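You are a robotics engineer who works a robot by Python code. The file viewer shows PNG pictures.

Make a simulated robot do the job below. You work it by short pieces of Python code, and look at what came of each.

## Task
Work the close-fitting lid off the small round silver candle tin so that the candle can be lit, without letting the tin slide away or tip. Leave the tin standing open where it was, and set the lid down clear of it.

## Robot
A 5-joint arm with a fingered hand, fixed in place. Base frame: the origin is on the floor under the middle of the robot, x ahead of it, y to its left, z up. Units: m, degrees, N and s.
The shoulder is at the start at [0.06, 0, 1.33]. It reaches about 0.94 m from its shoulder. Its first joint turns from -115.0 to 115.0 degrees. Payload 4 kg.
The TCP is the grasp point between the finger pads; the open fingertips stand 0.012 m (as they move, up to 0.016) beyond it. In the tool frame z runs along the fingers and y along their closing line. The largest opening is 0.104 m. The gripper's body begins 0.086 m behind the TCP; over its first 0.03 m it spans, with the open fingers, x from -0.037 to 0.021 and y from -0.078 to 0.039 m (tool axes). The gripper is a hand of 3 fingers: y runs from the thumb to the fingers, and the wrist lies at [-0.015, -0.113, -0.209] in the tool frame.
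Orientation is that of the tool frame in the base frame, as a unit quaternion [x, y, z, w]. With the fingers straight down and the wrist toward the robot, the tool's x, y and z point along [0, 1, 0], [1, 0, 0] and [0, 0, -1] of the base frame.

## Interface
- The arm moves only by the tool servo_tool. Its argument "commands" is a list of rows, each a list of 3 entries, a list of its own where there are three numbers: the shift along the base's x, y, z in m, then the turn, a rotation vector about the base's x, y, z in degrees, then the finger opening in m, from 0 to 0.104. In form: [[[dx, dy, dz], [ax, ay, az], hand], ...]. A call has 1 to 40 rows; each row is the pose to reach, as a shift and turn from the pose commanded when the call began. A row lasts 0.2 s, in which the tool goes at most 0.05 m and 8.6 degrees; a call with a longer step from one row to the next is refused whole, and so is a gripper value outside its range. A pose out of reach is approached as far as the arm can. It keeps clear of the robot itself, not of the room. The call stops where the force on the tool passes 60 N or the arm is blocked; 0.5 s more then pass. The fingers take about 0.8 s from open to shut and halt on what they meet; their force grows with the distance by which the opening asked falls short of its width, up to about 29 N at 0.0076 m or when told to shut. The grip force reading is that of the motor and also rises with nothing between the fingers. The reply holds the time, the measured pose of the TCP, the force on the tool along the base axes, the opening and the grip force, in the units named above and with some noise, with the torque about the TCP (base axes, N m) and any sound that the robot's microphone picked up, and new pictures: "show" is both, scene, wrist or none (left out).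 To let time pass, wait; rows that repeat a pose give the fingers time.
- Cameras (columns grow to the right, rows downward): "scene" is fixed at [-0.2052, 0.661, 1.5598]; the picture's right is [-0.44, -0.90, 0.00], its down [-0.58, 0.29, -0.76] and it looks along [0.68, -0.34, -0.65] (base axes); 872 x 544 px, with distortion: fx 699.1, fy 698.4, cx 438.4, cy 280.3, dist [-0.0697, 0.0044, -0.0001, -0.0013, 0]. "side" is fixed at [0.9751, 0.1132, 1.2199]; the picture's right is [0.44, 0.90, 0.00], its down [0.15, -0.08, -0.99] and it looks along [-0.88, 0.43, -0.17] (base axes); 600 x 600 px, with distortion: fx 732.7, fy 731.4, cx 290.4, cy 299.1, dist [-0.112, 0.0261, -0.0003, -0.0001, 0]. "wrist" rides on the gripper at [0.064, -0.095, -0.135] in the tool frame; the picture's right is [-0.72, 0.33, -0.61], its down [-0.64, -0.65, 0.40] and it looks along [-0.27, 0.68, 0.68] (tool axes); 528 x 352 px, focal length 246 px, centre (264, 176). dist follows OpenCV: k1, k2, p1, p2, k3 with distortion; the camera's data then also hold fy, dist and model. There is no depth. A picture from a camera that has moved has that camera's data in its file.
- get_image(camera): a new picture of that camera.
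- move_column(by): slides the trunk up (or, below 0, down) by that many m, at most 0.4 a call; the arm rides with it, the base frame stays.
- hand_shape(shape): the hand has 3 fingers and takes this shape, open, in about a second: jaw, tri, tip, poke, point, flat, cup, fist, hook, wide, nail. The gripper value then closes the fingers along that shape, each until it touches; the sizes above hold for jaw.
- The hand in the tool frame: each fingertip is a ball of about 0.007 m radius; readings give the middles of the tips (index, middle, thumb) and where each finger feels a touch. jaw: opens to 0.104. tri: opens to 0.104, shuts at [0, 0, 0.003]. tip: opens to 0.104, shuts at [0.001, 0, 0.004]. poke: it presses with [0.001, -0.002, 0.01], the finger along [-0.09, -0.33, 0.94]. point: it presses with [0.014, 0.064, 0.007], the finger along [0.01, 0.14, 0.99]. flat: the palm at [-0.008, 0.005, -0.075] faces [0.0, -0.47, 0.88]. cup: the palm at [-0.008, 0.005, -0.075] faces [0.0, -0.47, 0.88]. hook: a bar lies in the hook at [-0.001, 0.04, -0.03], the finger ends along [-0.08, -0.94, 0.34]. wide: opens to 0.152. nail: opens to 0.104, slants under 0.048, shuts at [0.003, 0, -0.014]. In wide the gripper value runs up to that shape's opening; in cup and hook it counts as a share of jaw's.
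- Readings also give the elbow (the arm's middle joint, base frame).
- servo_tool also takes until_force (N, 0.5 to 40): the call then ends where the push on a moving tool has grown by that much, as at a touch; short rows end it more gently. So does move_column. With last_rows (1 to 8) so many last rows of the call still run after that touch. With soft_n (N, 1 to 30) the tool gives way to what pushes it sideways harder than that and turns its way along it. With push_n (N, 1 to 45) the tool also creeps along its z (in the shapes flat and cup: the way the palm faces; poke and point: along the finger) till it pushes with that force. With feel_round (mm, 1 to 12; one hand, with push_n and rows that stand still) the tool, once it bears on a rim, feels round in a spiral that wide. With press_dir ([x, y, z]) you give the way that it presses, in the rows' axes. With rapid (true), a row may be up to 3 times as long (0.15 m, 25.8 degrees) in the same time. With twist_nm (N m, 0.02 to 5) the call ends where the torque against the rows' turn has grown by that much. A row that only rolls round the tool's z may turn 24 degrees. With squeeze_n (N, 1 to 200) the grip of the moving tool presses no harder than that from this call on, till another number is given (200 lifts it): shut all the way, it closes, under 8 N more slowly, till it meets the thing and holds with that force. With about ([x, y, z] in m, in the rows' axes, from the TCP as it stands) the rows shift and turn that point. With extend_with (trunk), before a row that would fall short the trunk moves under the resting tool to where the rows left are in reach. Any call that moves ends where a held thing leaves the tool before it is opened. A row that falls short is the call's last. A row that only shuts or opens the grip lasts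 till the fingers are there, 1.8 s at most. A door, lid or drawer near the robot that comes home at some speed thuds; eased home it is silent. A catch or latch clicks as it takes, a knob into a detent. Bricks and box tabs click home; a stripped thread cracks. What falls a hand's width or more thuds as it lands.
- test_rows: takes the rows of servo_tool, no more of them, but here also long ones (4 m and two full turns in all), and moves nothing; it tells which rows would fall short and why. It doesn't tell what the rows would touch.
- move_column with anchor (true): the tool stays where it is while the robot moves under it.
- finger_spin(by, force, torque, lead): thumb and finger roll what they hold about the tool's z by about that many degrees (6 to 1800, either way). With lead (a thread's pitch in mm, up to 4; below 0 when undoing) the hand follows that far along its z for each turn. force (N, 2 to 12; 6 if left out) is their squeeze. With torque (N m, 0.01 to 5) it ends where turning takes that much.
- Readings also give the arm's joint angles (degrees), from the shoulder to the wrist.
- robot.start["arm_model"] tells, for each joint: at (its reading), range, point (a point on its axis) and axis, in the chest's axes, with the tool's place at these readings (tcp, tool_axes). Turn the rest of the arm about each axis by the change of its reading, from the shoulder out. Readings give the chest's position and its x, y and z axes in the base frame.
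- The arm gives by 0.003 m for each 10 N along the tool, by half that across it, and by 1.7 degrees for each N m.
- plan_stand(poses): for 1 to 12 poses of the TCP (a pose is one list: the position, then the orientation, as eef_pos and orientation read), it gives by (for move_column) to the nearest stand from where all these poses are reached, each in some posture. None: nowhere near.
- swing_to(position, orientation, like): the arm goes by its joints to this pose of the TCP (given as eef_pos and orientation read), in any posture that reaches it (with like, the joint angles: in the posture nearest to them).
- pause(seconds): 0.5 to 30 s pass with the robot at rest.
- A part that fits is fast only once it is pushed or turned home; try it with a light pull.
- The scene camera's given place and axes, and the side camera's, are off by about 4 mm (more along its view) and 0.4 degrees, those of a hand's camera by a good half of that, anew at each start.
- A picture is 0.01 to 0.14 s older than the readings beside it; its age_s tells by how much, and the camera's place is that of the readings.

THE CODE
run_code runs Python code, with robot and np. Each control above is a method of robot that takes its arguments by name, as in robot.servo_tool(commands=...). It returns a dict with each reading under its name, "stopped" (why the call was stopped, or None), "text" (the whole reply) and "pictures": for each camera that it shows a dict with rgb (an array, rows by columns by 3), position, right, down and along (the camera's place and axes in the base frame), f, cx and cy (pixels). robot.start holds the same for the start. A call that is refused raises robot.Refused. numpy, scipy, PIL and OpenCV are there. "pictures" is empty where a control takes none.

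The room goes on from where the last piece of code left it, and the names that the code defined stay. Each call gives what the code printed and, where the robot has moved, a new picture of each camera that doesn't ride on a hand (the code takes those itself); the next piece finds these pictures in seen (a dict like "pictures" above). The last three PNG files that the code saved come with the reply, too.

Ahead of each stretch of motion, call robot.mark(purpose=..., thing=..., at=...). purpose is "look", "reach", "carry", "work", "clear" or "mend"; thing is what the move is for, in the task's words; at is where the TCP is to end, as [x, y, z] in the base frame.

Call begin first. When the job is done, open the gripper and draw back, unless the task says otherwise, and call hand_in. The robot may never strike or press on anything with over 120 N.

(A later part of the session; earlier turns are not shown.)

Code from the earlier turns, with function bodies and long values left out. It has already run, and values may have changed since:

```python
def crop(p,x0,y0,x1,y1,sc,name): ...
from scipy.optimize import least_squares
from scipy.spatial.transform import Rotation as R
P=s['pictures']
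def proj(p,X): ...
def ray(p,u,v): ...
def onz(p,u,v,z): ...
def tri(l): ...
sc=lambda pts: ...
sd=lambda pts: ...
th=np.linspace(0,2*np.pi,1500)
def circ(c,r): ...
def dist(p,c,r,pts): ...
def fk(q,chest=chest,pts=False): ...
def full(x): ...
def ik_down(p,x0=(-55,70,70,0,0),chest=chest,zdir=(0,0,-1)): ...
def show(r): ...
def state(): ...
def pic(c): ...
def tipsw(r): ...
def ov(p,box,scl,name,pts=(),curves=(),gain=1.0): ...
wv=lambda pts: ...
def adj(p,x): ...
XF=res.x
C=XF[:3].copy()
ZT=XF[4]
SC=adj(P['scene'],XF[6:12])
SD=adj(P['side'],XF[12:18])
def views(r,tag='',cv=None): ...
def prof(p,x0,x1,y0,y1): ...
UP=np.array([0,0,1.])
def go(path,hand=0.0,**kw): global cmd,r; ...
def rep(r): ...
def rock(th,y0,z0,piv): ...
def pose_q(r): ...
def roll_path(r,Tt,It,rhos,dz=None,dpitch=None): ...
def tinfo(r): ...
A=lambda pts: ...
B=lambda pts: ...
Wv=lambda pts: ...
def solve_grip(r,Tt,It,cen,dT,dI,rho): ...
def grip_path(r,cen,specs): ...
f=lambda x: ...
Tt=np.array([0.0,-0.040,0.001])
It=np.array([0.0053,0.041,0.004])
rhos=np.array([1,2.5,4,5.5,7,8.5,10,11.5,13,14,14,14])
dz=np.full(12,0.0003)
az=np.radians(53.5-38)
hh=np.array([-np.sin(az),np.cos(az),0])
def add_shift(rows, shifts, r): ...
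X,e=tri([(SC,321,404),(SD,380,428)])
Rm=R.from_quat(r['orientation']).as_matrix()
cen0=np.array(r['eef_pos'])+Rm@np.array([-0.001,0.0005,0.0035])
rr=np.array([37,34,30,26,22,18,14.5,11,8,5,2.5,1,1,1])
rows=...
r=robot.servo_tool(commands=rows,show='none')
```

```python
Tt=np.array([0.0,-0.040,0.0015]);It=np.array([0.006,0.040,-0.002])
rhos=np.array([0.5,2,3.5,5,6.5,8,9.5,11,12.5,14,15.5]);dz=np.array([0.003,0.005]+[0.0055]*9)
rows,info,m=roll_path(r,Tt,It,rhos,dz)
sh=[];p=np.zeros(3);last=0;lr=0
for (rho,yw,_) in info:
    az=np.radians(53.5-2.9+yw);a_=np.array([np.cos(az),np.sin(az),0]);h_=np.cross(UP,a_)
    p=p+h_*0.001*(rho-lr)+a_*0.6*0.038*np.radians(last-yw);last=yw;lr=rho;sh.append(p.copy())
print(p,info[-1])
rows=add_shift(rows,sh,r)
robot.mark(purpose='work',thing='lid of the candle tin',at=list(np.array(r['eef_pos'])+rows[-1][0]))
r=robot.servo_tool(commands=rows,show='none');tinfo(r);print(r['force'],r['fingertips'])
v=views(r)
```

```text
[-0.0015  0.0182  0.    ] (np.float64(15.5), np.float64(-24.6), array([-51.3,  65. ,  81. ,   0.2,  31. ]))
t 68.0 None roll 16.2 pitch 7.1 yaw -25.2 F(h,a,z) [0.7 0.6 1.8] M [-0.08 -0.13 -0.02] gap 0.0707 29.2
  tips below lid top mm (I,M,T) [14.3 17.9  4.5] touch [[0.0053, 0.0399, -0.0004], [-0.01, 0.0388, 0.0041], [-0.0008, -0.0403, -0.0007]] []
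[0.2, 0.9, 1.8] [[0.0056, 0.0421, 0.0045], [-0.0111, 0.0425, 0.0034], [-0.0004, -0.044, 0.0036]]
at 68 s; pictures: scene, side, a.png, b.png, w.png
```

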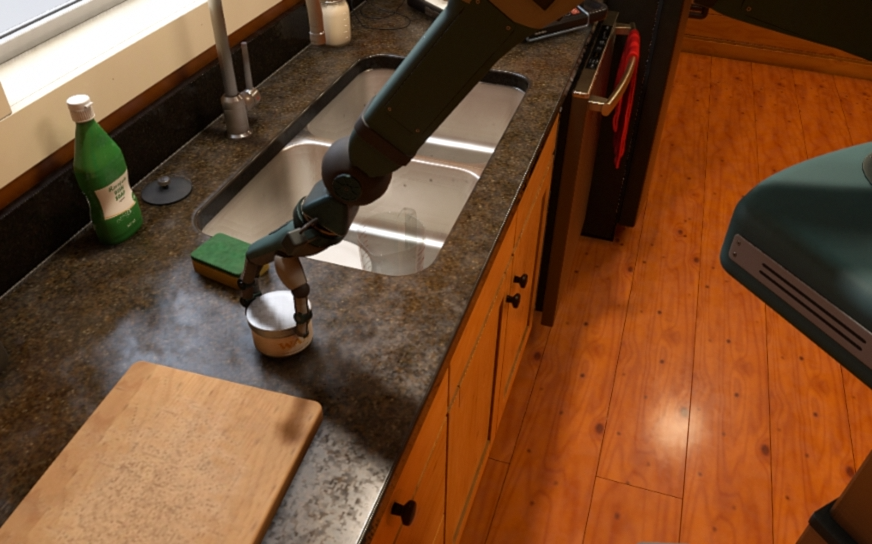

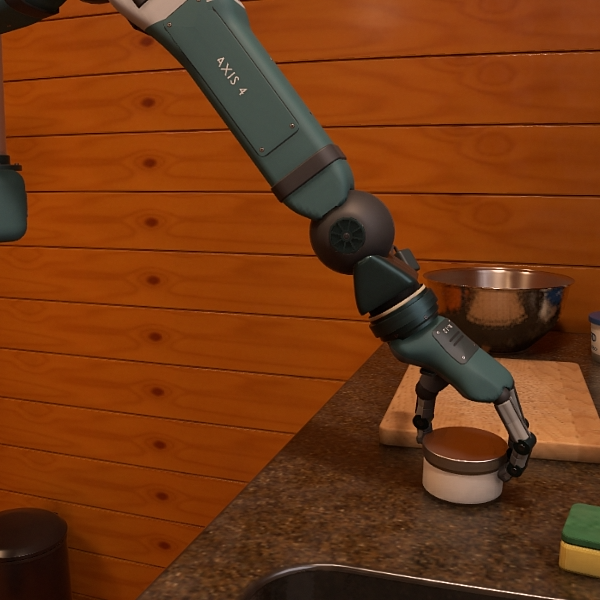

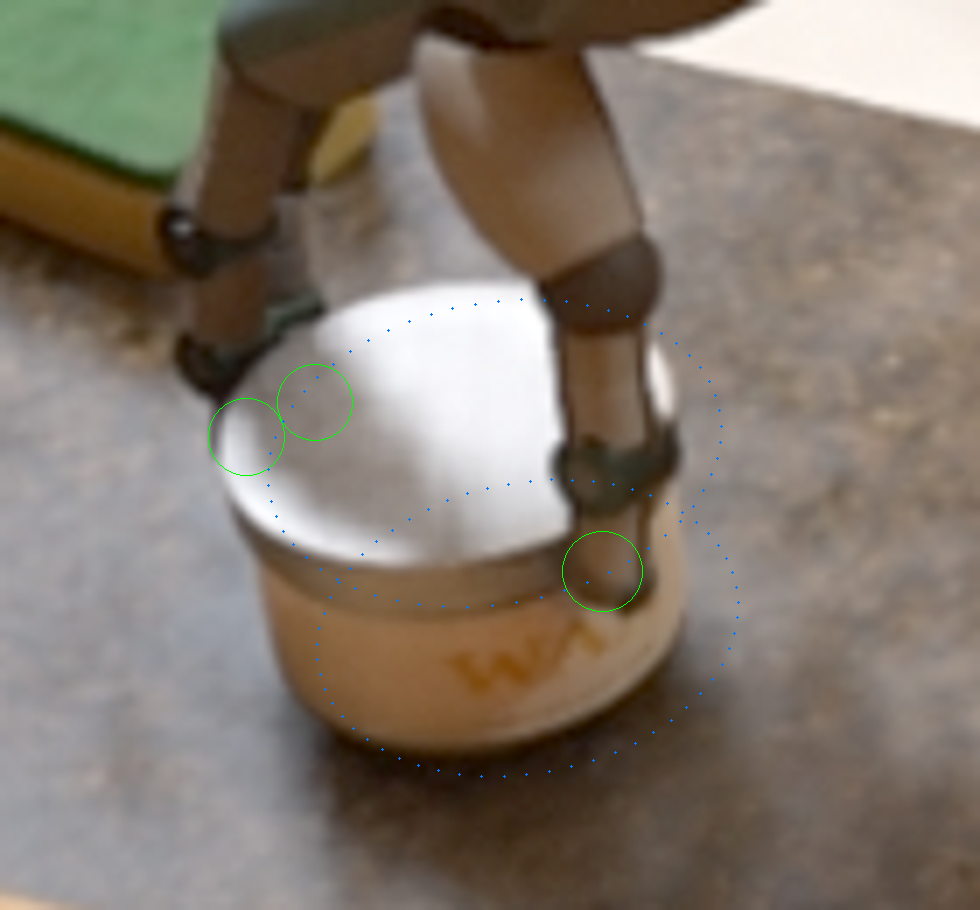

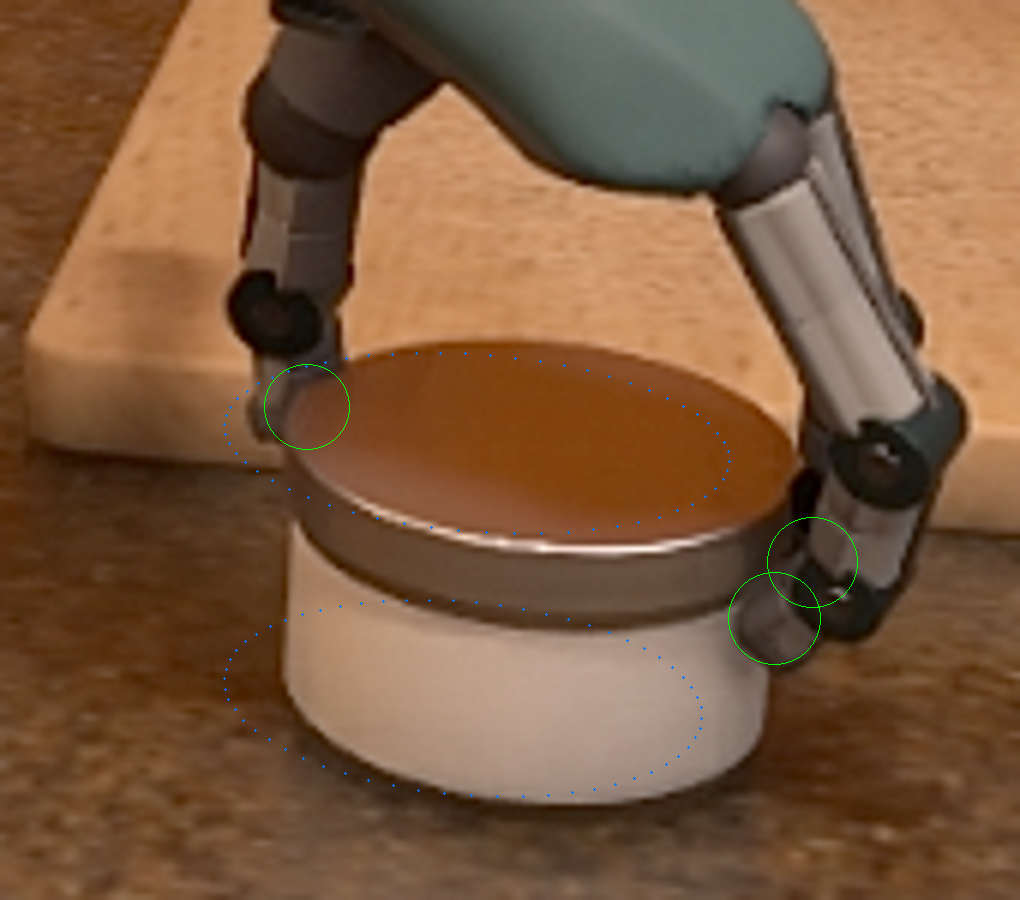

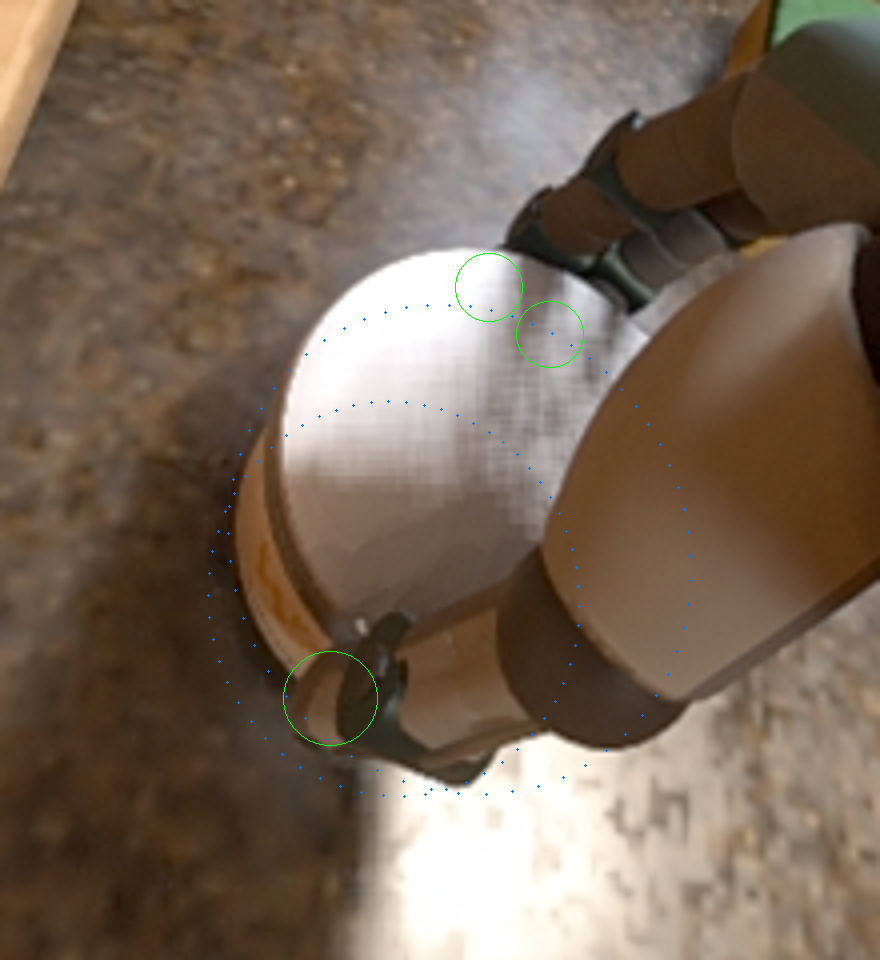

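```python
def cen_of(r):
    return np.array(r['eef_pos'])+R.from_quat(r['orientation']).apply([-0.001,0.0005,0.0035])
cen0=cen_of(r);print(cen0-C)
rr=np.array([15,12.5,9.5,6.5,3.5,1,-1,-2]);rows=[]
for i,a in enumerate(rr):
    k=(16-a)/18;pr=0.0035*min(1,(i+1)/2)
    rows+=grip_path(r,cen0+np.array([-0.002,-0.003,0])*k,[(0.0045+0.0015*k+pr,0.0143+0.002*k+pr,a,0.0)])
robot.mark(purpose='work',thing='lid of the candle tin',at=list(np.array(r['eef_pos'])+rows[-1][0]))
r=robot.servo_tool(commands=rows,show='none');tinfo(r);print(r['force'],r['fingertips'])
v=views(r)
```

```text
[ 0.0054  0.012  -0.01  ]
t 69.9 None roll -1.6 pitch 5.7 yaw 2.9 F(h,a,z) [0.6 0.9 4.2] M [-0.08  0.08 -0.09] gap 0.0699 28.8
  tips below lid top mm (I,M,T) [17.7 17.6  9.3] touch [[0.0052, 0.0389, -0.0015], [-0.0101, 0.0393, 0.0034], [-0.0023, -0.0403, -0.0003]] []
[0.0, 1.1, 4.2] [[0.005, 0.0413, 0.0033], [-0.011, 0.0425, 0.0035], [-0.0004, -0.044, 0.0036]]
at 70 s; pictures: scene, side, a.png, b.png, w.png
```

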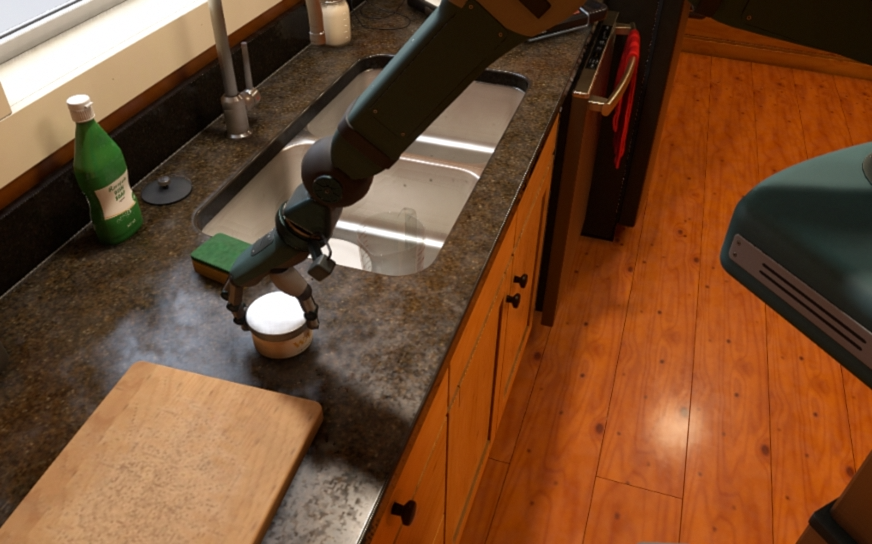

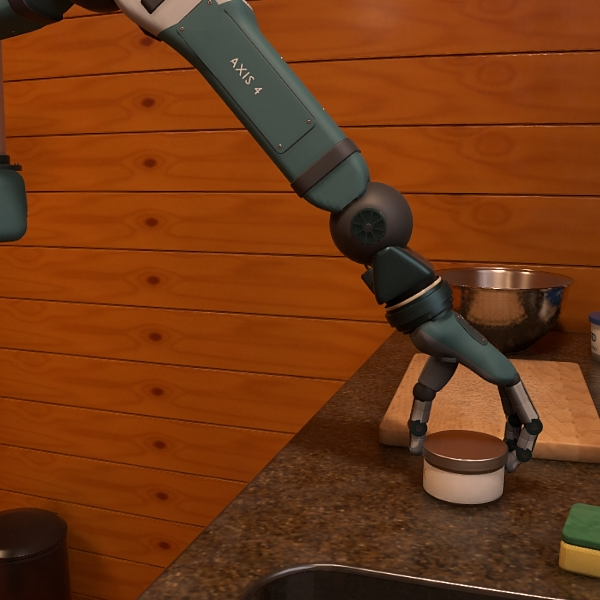

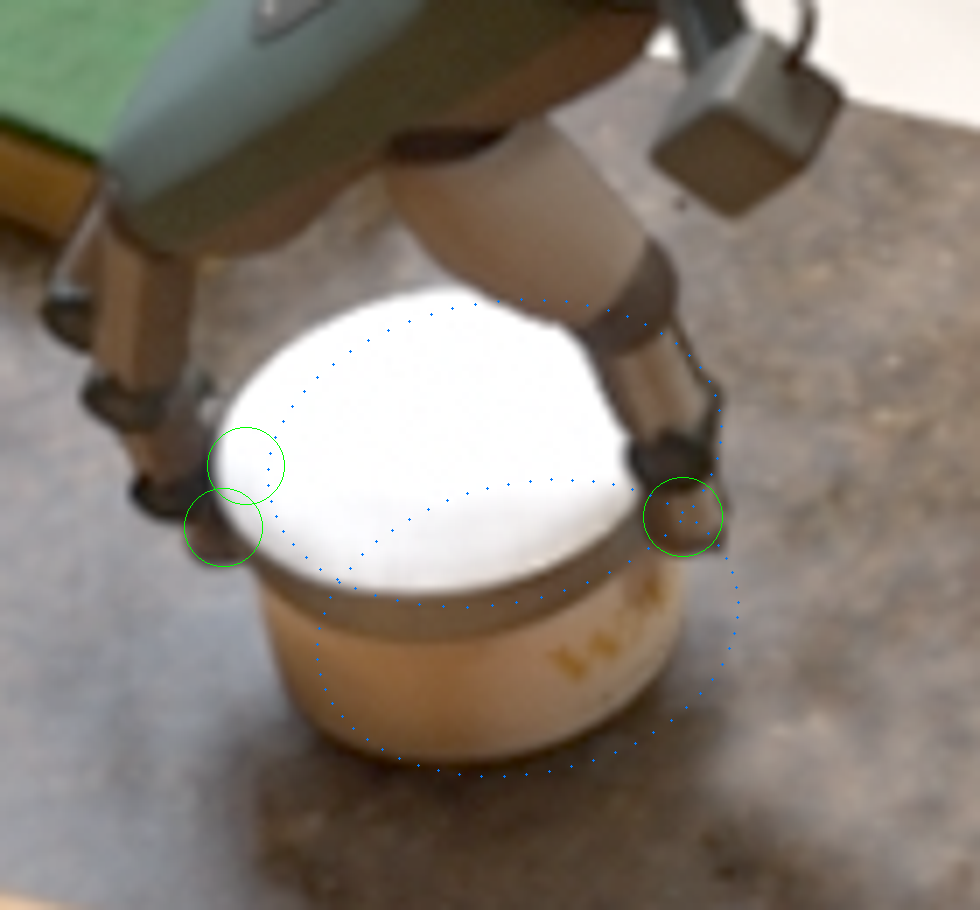

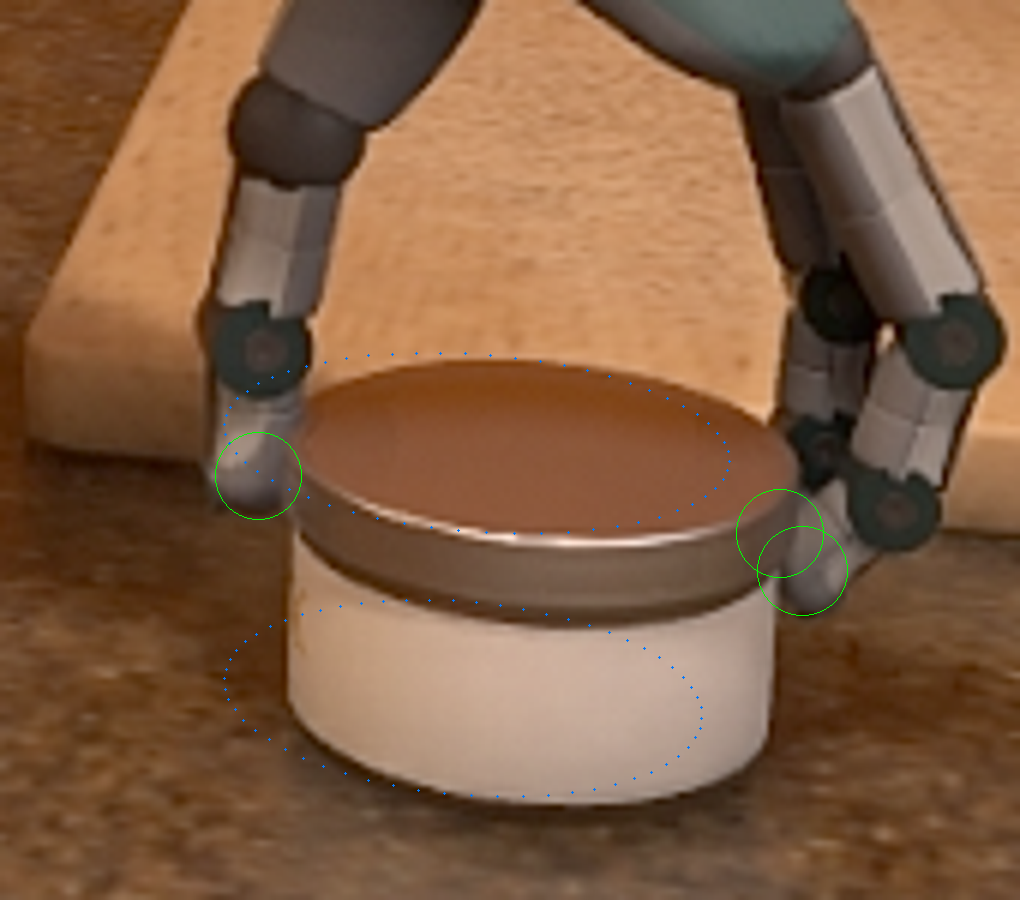

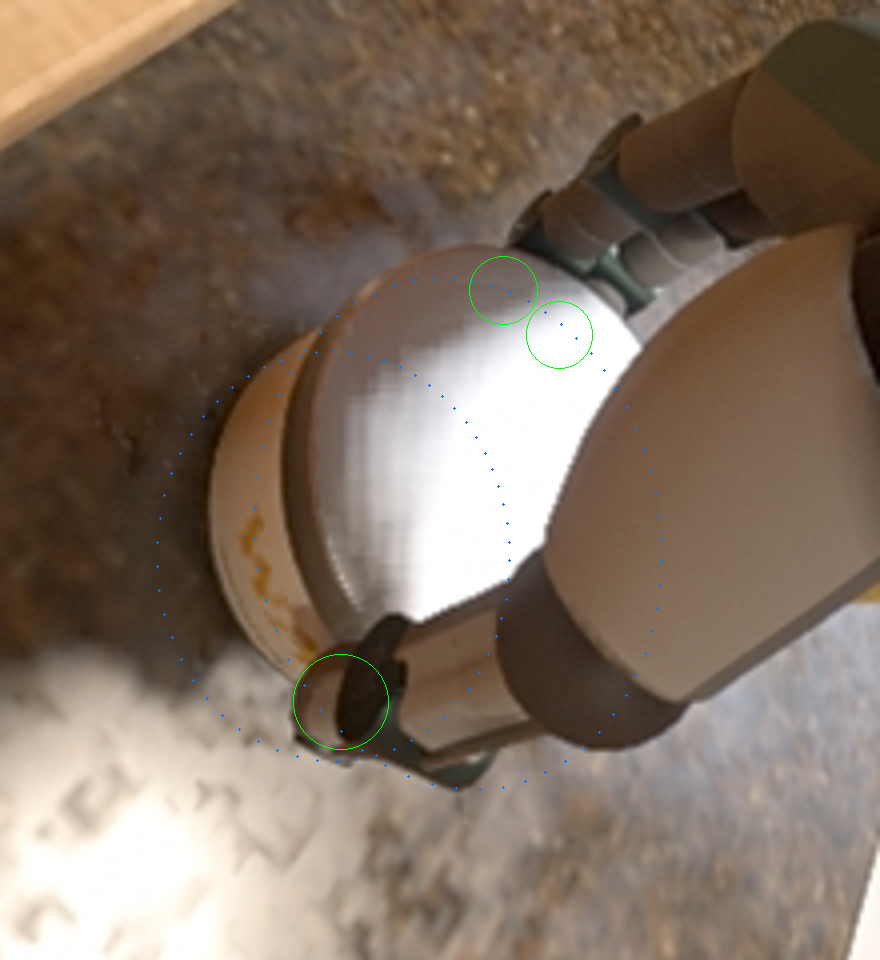

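```python
nb=np.array([-0.755,0.655,0]);tb_=np.array([0.655,0.755,0])
sh=[nb*a+UP*z for a,z in[(0,0.004),(0.004,0.007),(0.016,0.007),(0.030,0.007),(0.042,0.007),(0.049,0.007)]]
rows=add_shift([[[0,0,0],[0,0,0],0.0]]*len(sh),sh,r)
robot.mark(purpose='carry',thing='candle tin, to brace it at the board',at=list(np.array(r['eef_pos'])+nb*0.055+UP*0.004))
r=robot.servo_tool(commands=rows,show='none');tinfo(r)
sh=[nb*a for a in(0.002,0.004,0.006,0.008,0.010)]
rows=add_shift([[[0,0,0],[0,0,0],0.0]]*len(sh),sh,r)
p_=np.array(r['eef_pos'])
r=robot.servo_tool(commands=rows,show='none',until_force=1.5);tinfo(r);print((np.array(r['eef_pos'])-p_)@nb)
def views2(r):
    a=dict(SC,rgb=pic('scene')['rgb']);b=dict(SD,rgb=pic('side')['rgb']);ww=adj(pic('wrist'),XF[18:24]*0.6);tw=tipsw(r)
    ov(a,(195,275,345,410),7,'a.png',tw,[],1.6);ov(b,(375,350,545,500),6,'b.png',tw,[],1.4);ov(ww,(120,110,340,350),4,'w.png',tw,[],1.4)
    return a,b,ww
v=views2(r)
```

```text
t 71.4 None roll -1.8 pitch 6.0 yaw 7.4 F(h,a,z) [-0.5 -0.1 -0.8] M [-0.03  0.04  0.04] gap 0.07 29.3
  tips below lid top mm (I,M,T) [12.6 12.5  3.8] touch [[0.0052, 0.0384, -0.0019], [-0.0098, 0.0393, 0.0037], [-0.0026, -0.0399, 0.0002]] []
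t 72.9 None roll -1.8 pitch 5.6 yaw 8.3 F(h,a,z) [-0.4 -0.6 -1.4] M [-0.01  0.03 -0.03] gap 0.0699 29.5
  tips below lid top mm (I,M,T) [12.5 12.3  4.3] touch [[0.005, 0.0393, -0.0019], [-0.0096, 0.0386, 0.0041], [-0.0021, -0.0407, 0.0007]] []
0.009547999999999961
at 73 s; pictures: scene, side, a.png, b.png, w.png
```

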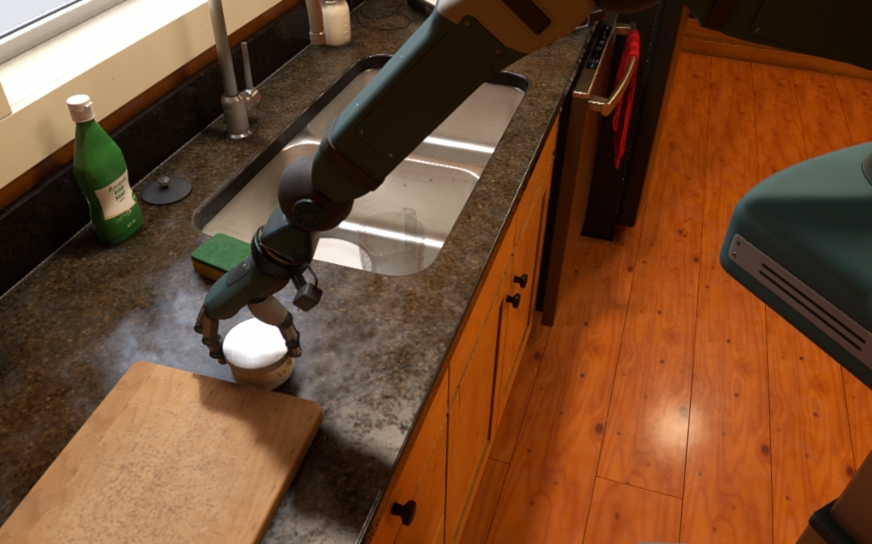

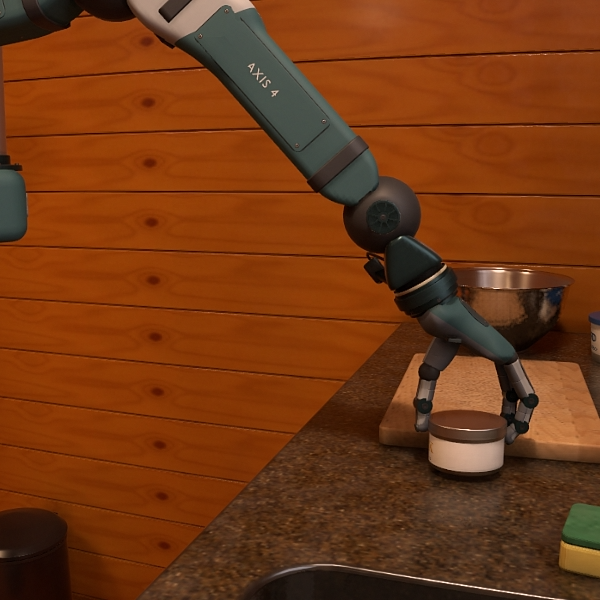

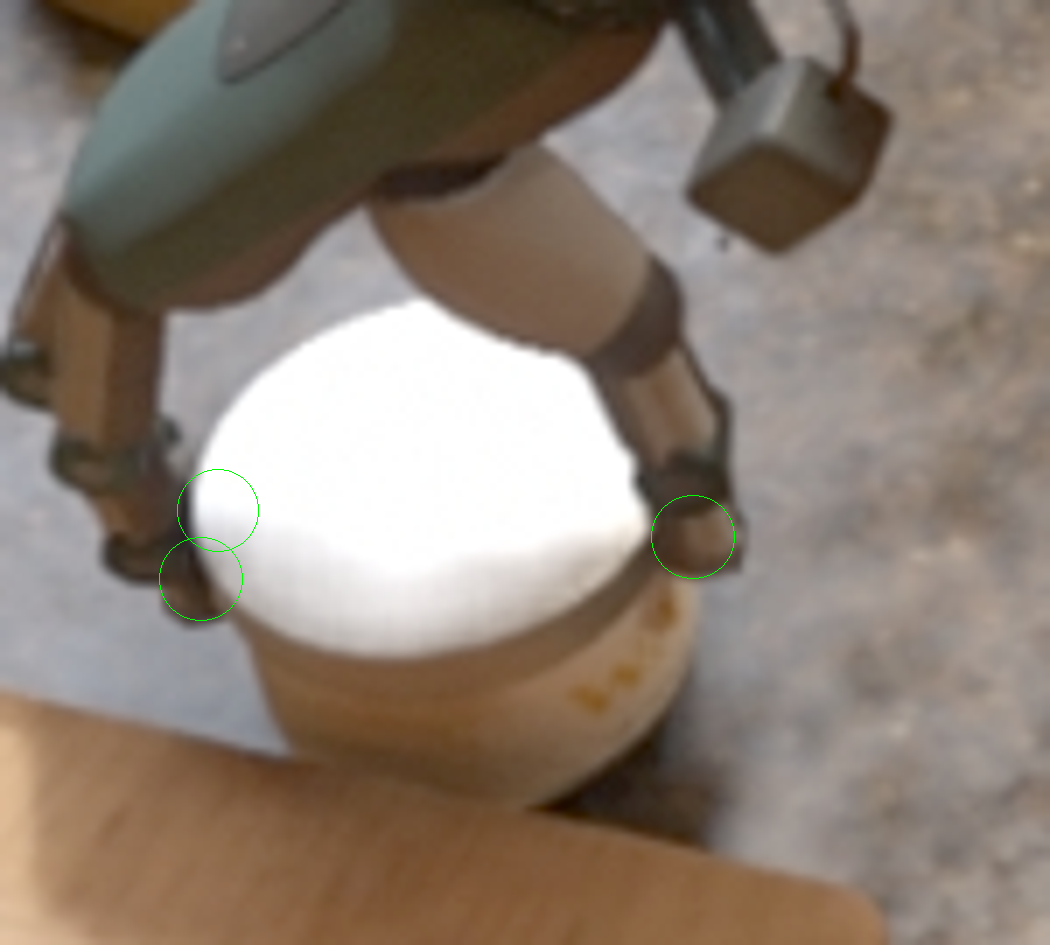

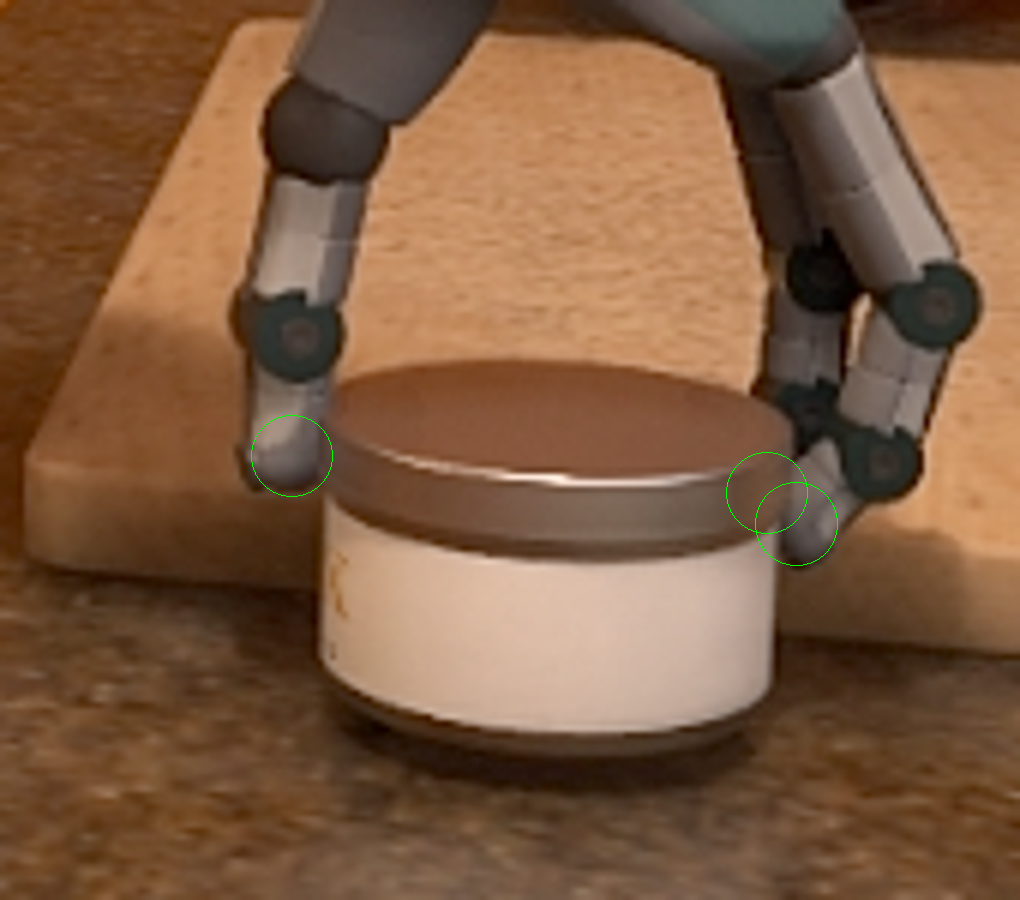

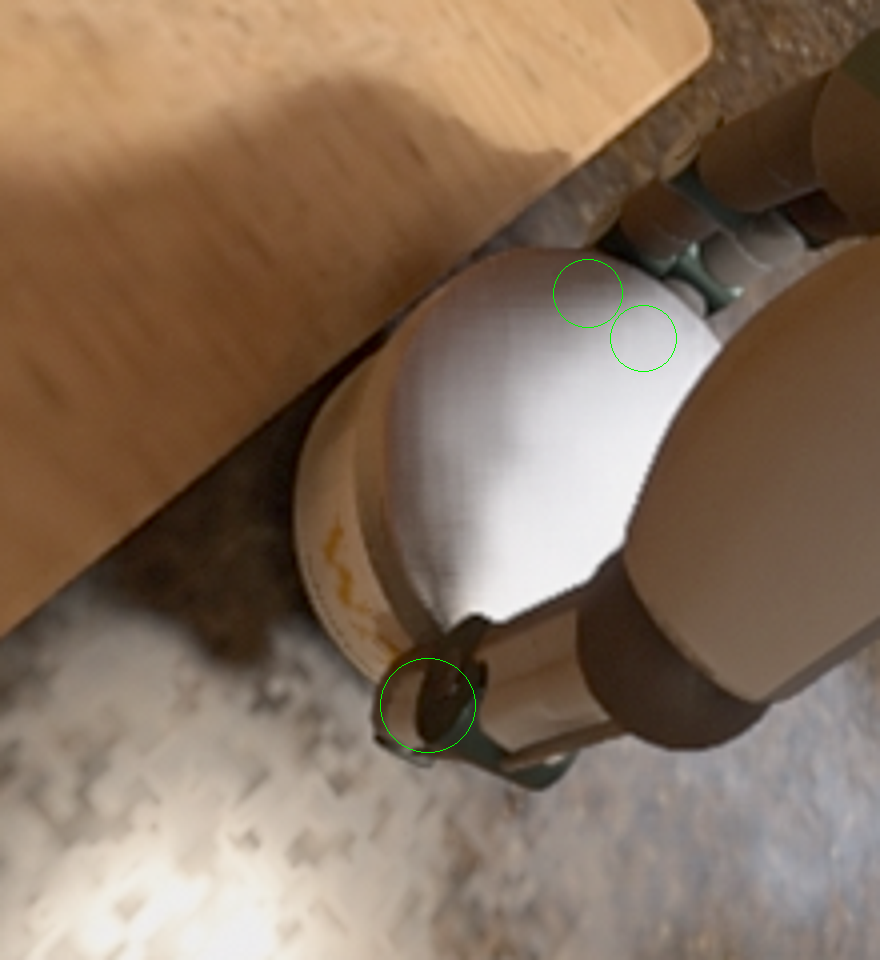

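```python
sh=[nb*a+UP*z for a,z in[(0.001,-0.001),(0.002,-0.002),(0.003,-0.002),(0.004,-0.002),(0.005,-0.002),(0.006,-0.002),(0.007,-0.002)]]
rows=add_shift([[[0,0,0],[0,0,0],0.0]]*len(sh),sh,r)
p_=np.array(r['eef_pos'])
robot.mark(purpose='carry',thing='candle tin, to brace it at the board',at=list(p_+nb*0.004-UP*0.002))
r=robot.servo_tool(commands=rows,show='none',until_force=1.5);tinfo(r);print((np.array(r['eef_pos'])-p_)@nb)
v=views2(r)
```

```text
t 74.7 stopped in row 6: the force on the tool changed by as much as was asked; the commanded pose now lies on the row's line, as far along as the tool got roll -1.8 pitch 5.7 yaw 8.1 F(h,a,z) [-0.3  0.1  0. ] M [ 0.04 -0.02  0.02] gap 0.0681 29.3
  tips below lid top mm (I,M,T) [16.1 16.   6.4] touch [[0.0064, 0.0389, -0.0036], [-0.0118, 0.0373, 0.0038], [-0.0004, -0.0388, 0.0002]] [('heard', 'pop'), ('stopped in row 6', "the force on the tool changed by as much as was asked; the commanded pose now lies on the row's line, as far along as the tool got")]
0.004134500000000014
at 75 s; pictures: scene, side, a.png, b.png, w.png
```

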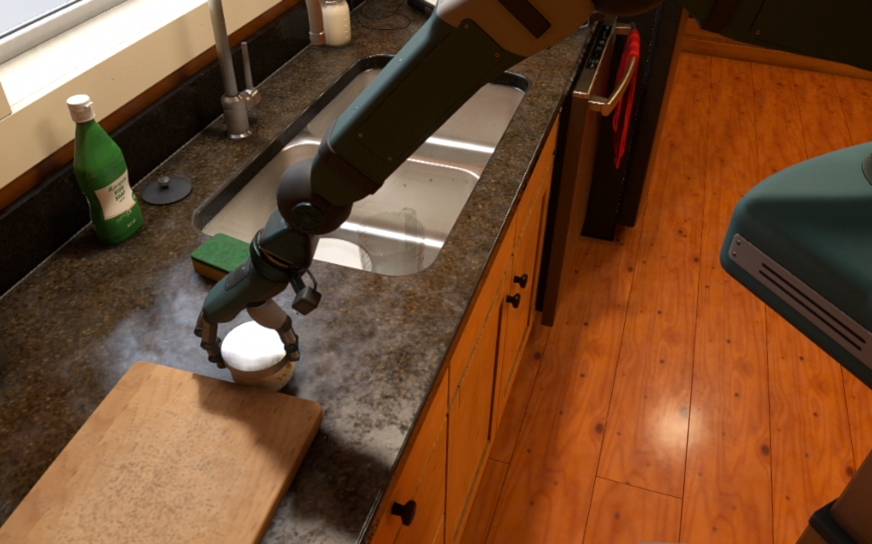

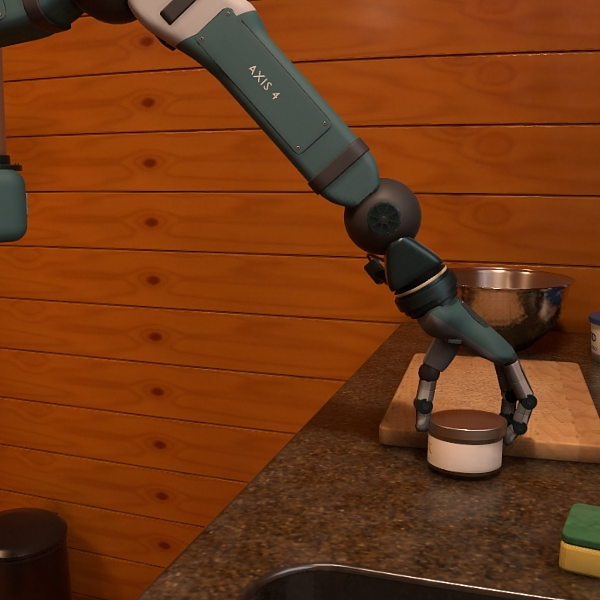

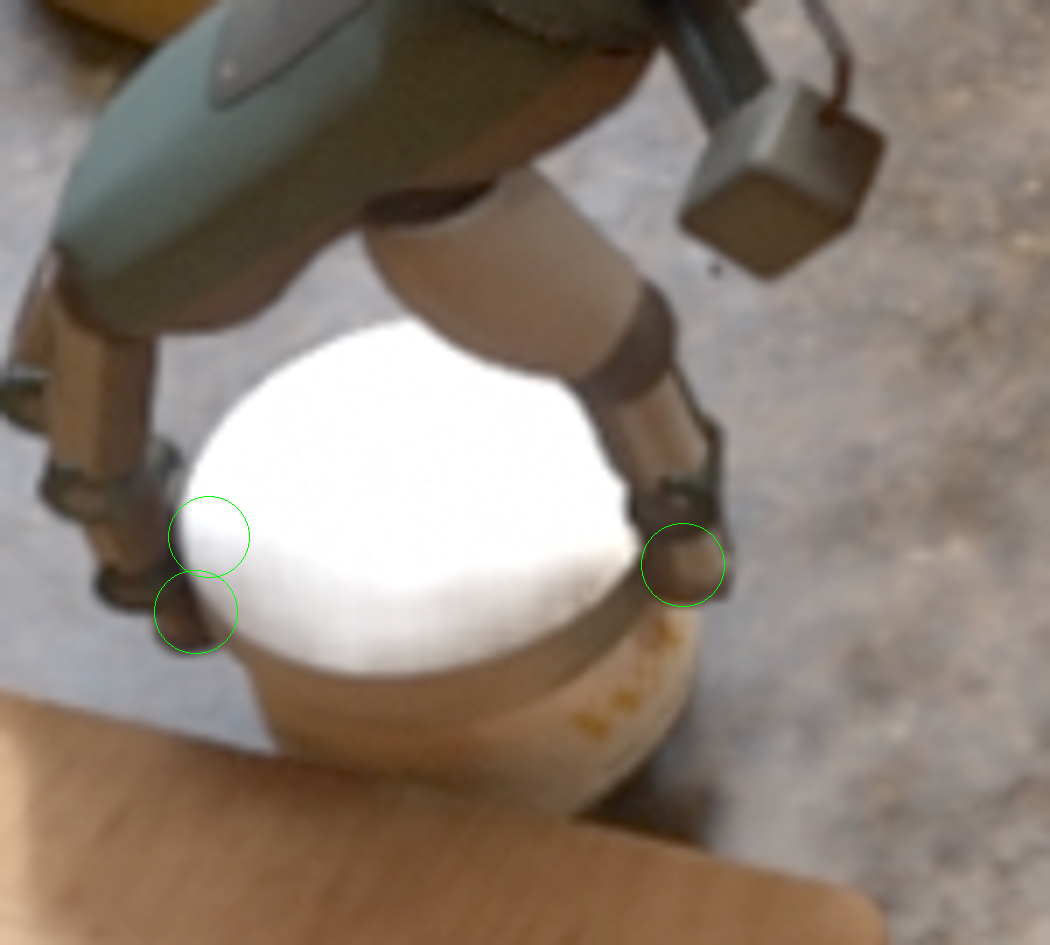

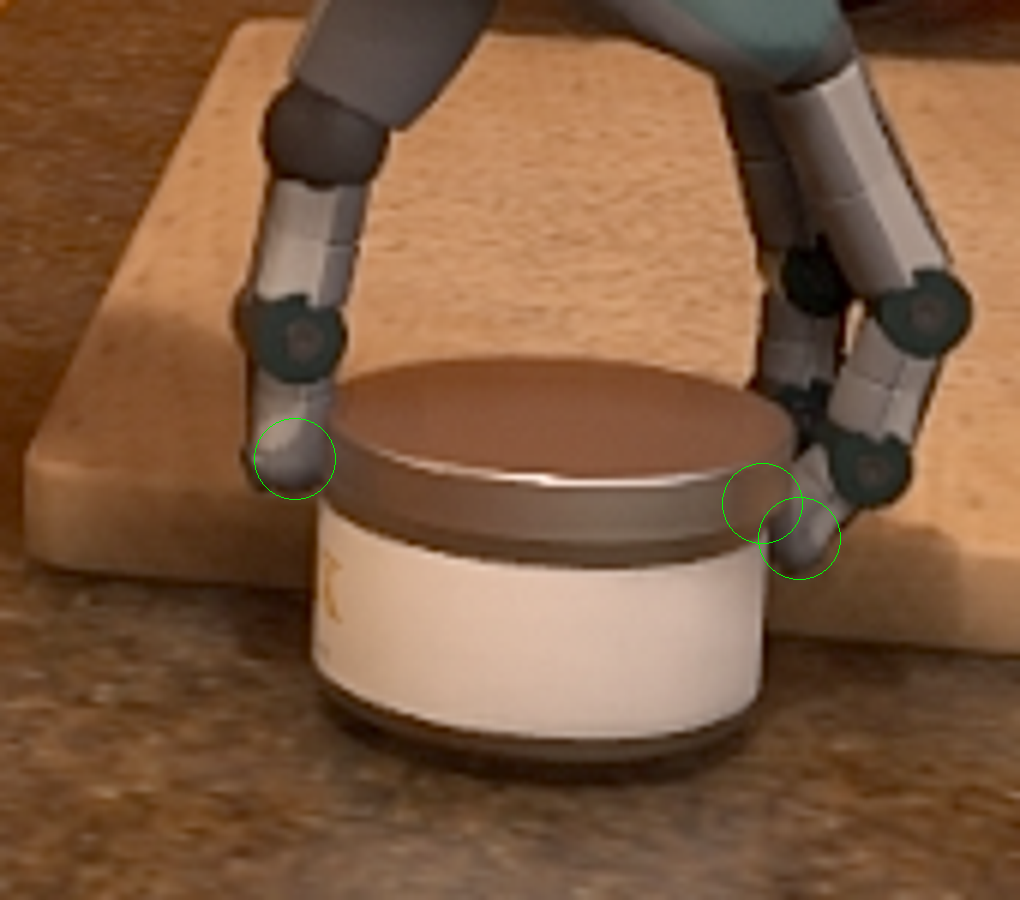

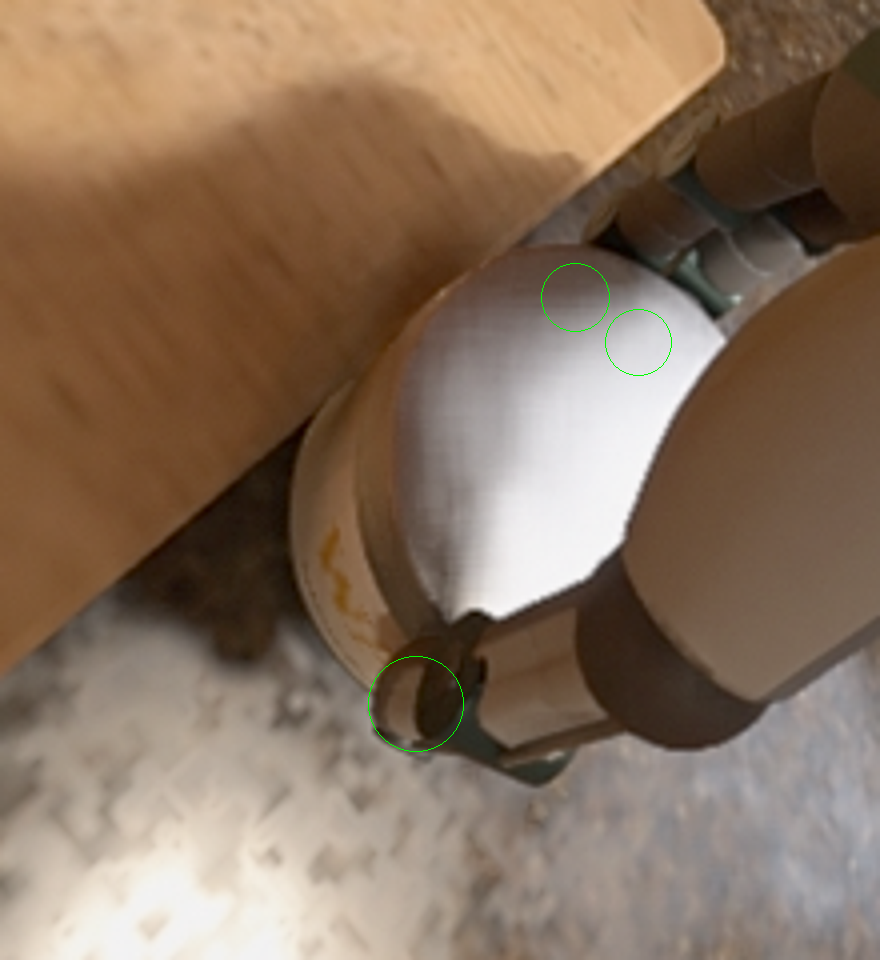

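```python
A2=lambda pts:np.array(pts)/7+[195,275]-0.5
B2=lambda pts:np.array(pts)/6+[375,350]-0.5
def tcirc(c,tl,rad,dz=0):
    Rr=R.from_rotvec([tl[0],tl[1],0]);return c+Rr.apply(np.c_[rad*np.cos(th),rad*np.sin(th),np.full_like(th,dz)])
def dd(p,curve,pts):
    q=proj(p,curve);return np.array([np.min(np.linalg.norm(q-a,axis=1)) for a in pts])
ls=A2([(183,520),(215,430),(300,355),(400,322),(200,600),(270,658),(380,676),(500,655),(600,600),(638,545)])
ld=B2([(335,410),(400,370),(520,356),(650,368),(750,397),(795,432),(740,468),(640,481),(540,481),(430,463),(360,435)])
bd=B2([(318,668),(380,705),(470,730),(570,738),(670,730),(740,706),(760,685)]);td=B2([(320,505),(400,540),(500,561),(600,569),(690,562),(760,540)])
bs=A2([(695,680),(660,755),(590,810)])
c0=cen_of(r)
rl=least_squares(lambda x:np.r_[dd(v[0],tcirc(x[:3],x[3:],0.0401),ls),dd(v[1],tcirc(x[:3],x[3:],0.0401),ld)],np.r_[c0[:2],0.966,0,0],x_scale=[.001]*3+[.02]*2)
rb=least_squares(lambda x:np.r_[dd(v[0],tcirc(x[:3],x[3:],0.0384),bs),dd(v[1],tcirc(x[:3],x[3:],0.0384),bd),dd(v[1],tcirc(x[:3],x[3:],0.0386,0.0305),td)],np.r_[c0[:2]-nb[:2]*0.005,0.921,0,0],x_scale=[.001]*3+[.02]*2)
for nm,x in(('lid',rl),('base',rb)):
    n=R.from_rotvec([x.x[3],x.x[4],0]).apply(UP);print(nm,x.x[:3],'lean to board, to far (deg)',np.degrees([n@nb,n@tb_]).round(1),'rms',np.sqrt(np.mean(x.fun**2)).round(2))
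print(c0,C,ZT)
```

```text
lid [0.4049 0.5941 0.9664] lean to board, to far (deg) [ 3.8 -0.8] rms 0.48
base [0.4037 0.5923 0.9202] lean to board, to far (deg) [ 3.4 -0.3] rms 0.53
[0.4008 0.5962 0.9512] [0.4449 0.5445 0.9628] 0.9185747069764635
at 75 s; pictures: none, as the robot has not moved
```

```python
tot=np.r_[C[:2]-rb.x[:2],0]-0.002*nb;print(tot)
ks=np.array([0.03,0.12,0.3,0.5,0.7,0.88,0.97,1,1,1]);zs=np.array([0.001,0.002,0.002,0.002,0.002,0.002,0.001,0,-0.0008,-0.0008])
rows,info,m=roll_path(r,Tt,It,3.5*np.clip(ks*1.6,0,1))
rows=add_shift(rows,[tot*k+UP*z for k,z in zip(ks,zs)],r)
robot.mark(purpose='carry',thing='candle tin, back to its place',at=list(np.array(r['eef_pos'])+rows[-1][0]))
r=robot.servo_tool(commands=rows,show='none');tinfo(r)
v=views(r)
```

```text
[ 0.0427 -0.0491  0.    ]
t 76.7 None roll 1.6 pitch 5.9 yaw -2.2 F(h,a,z) [ 0.1  0.7 -1.6] M [ 0.03 -0.01 -0.02] gap 0.0681 29.1
  tips below lid top mm (I,M,T) [14.6 15.5  5. ] touch [[0.0066, 0.0393, -0.0035], [-0.0115, 0.0374, 0.0041], [-0.001, -0.0382, -0.0006]] []
at 77 s; pictures: scene, side, a.png, b.png, w.png
```

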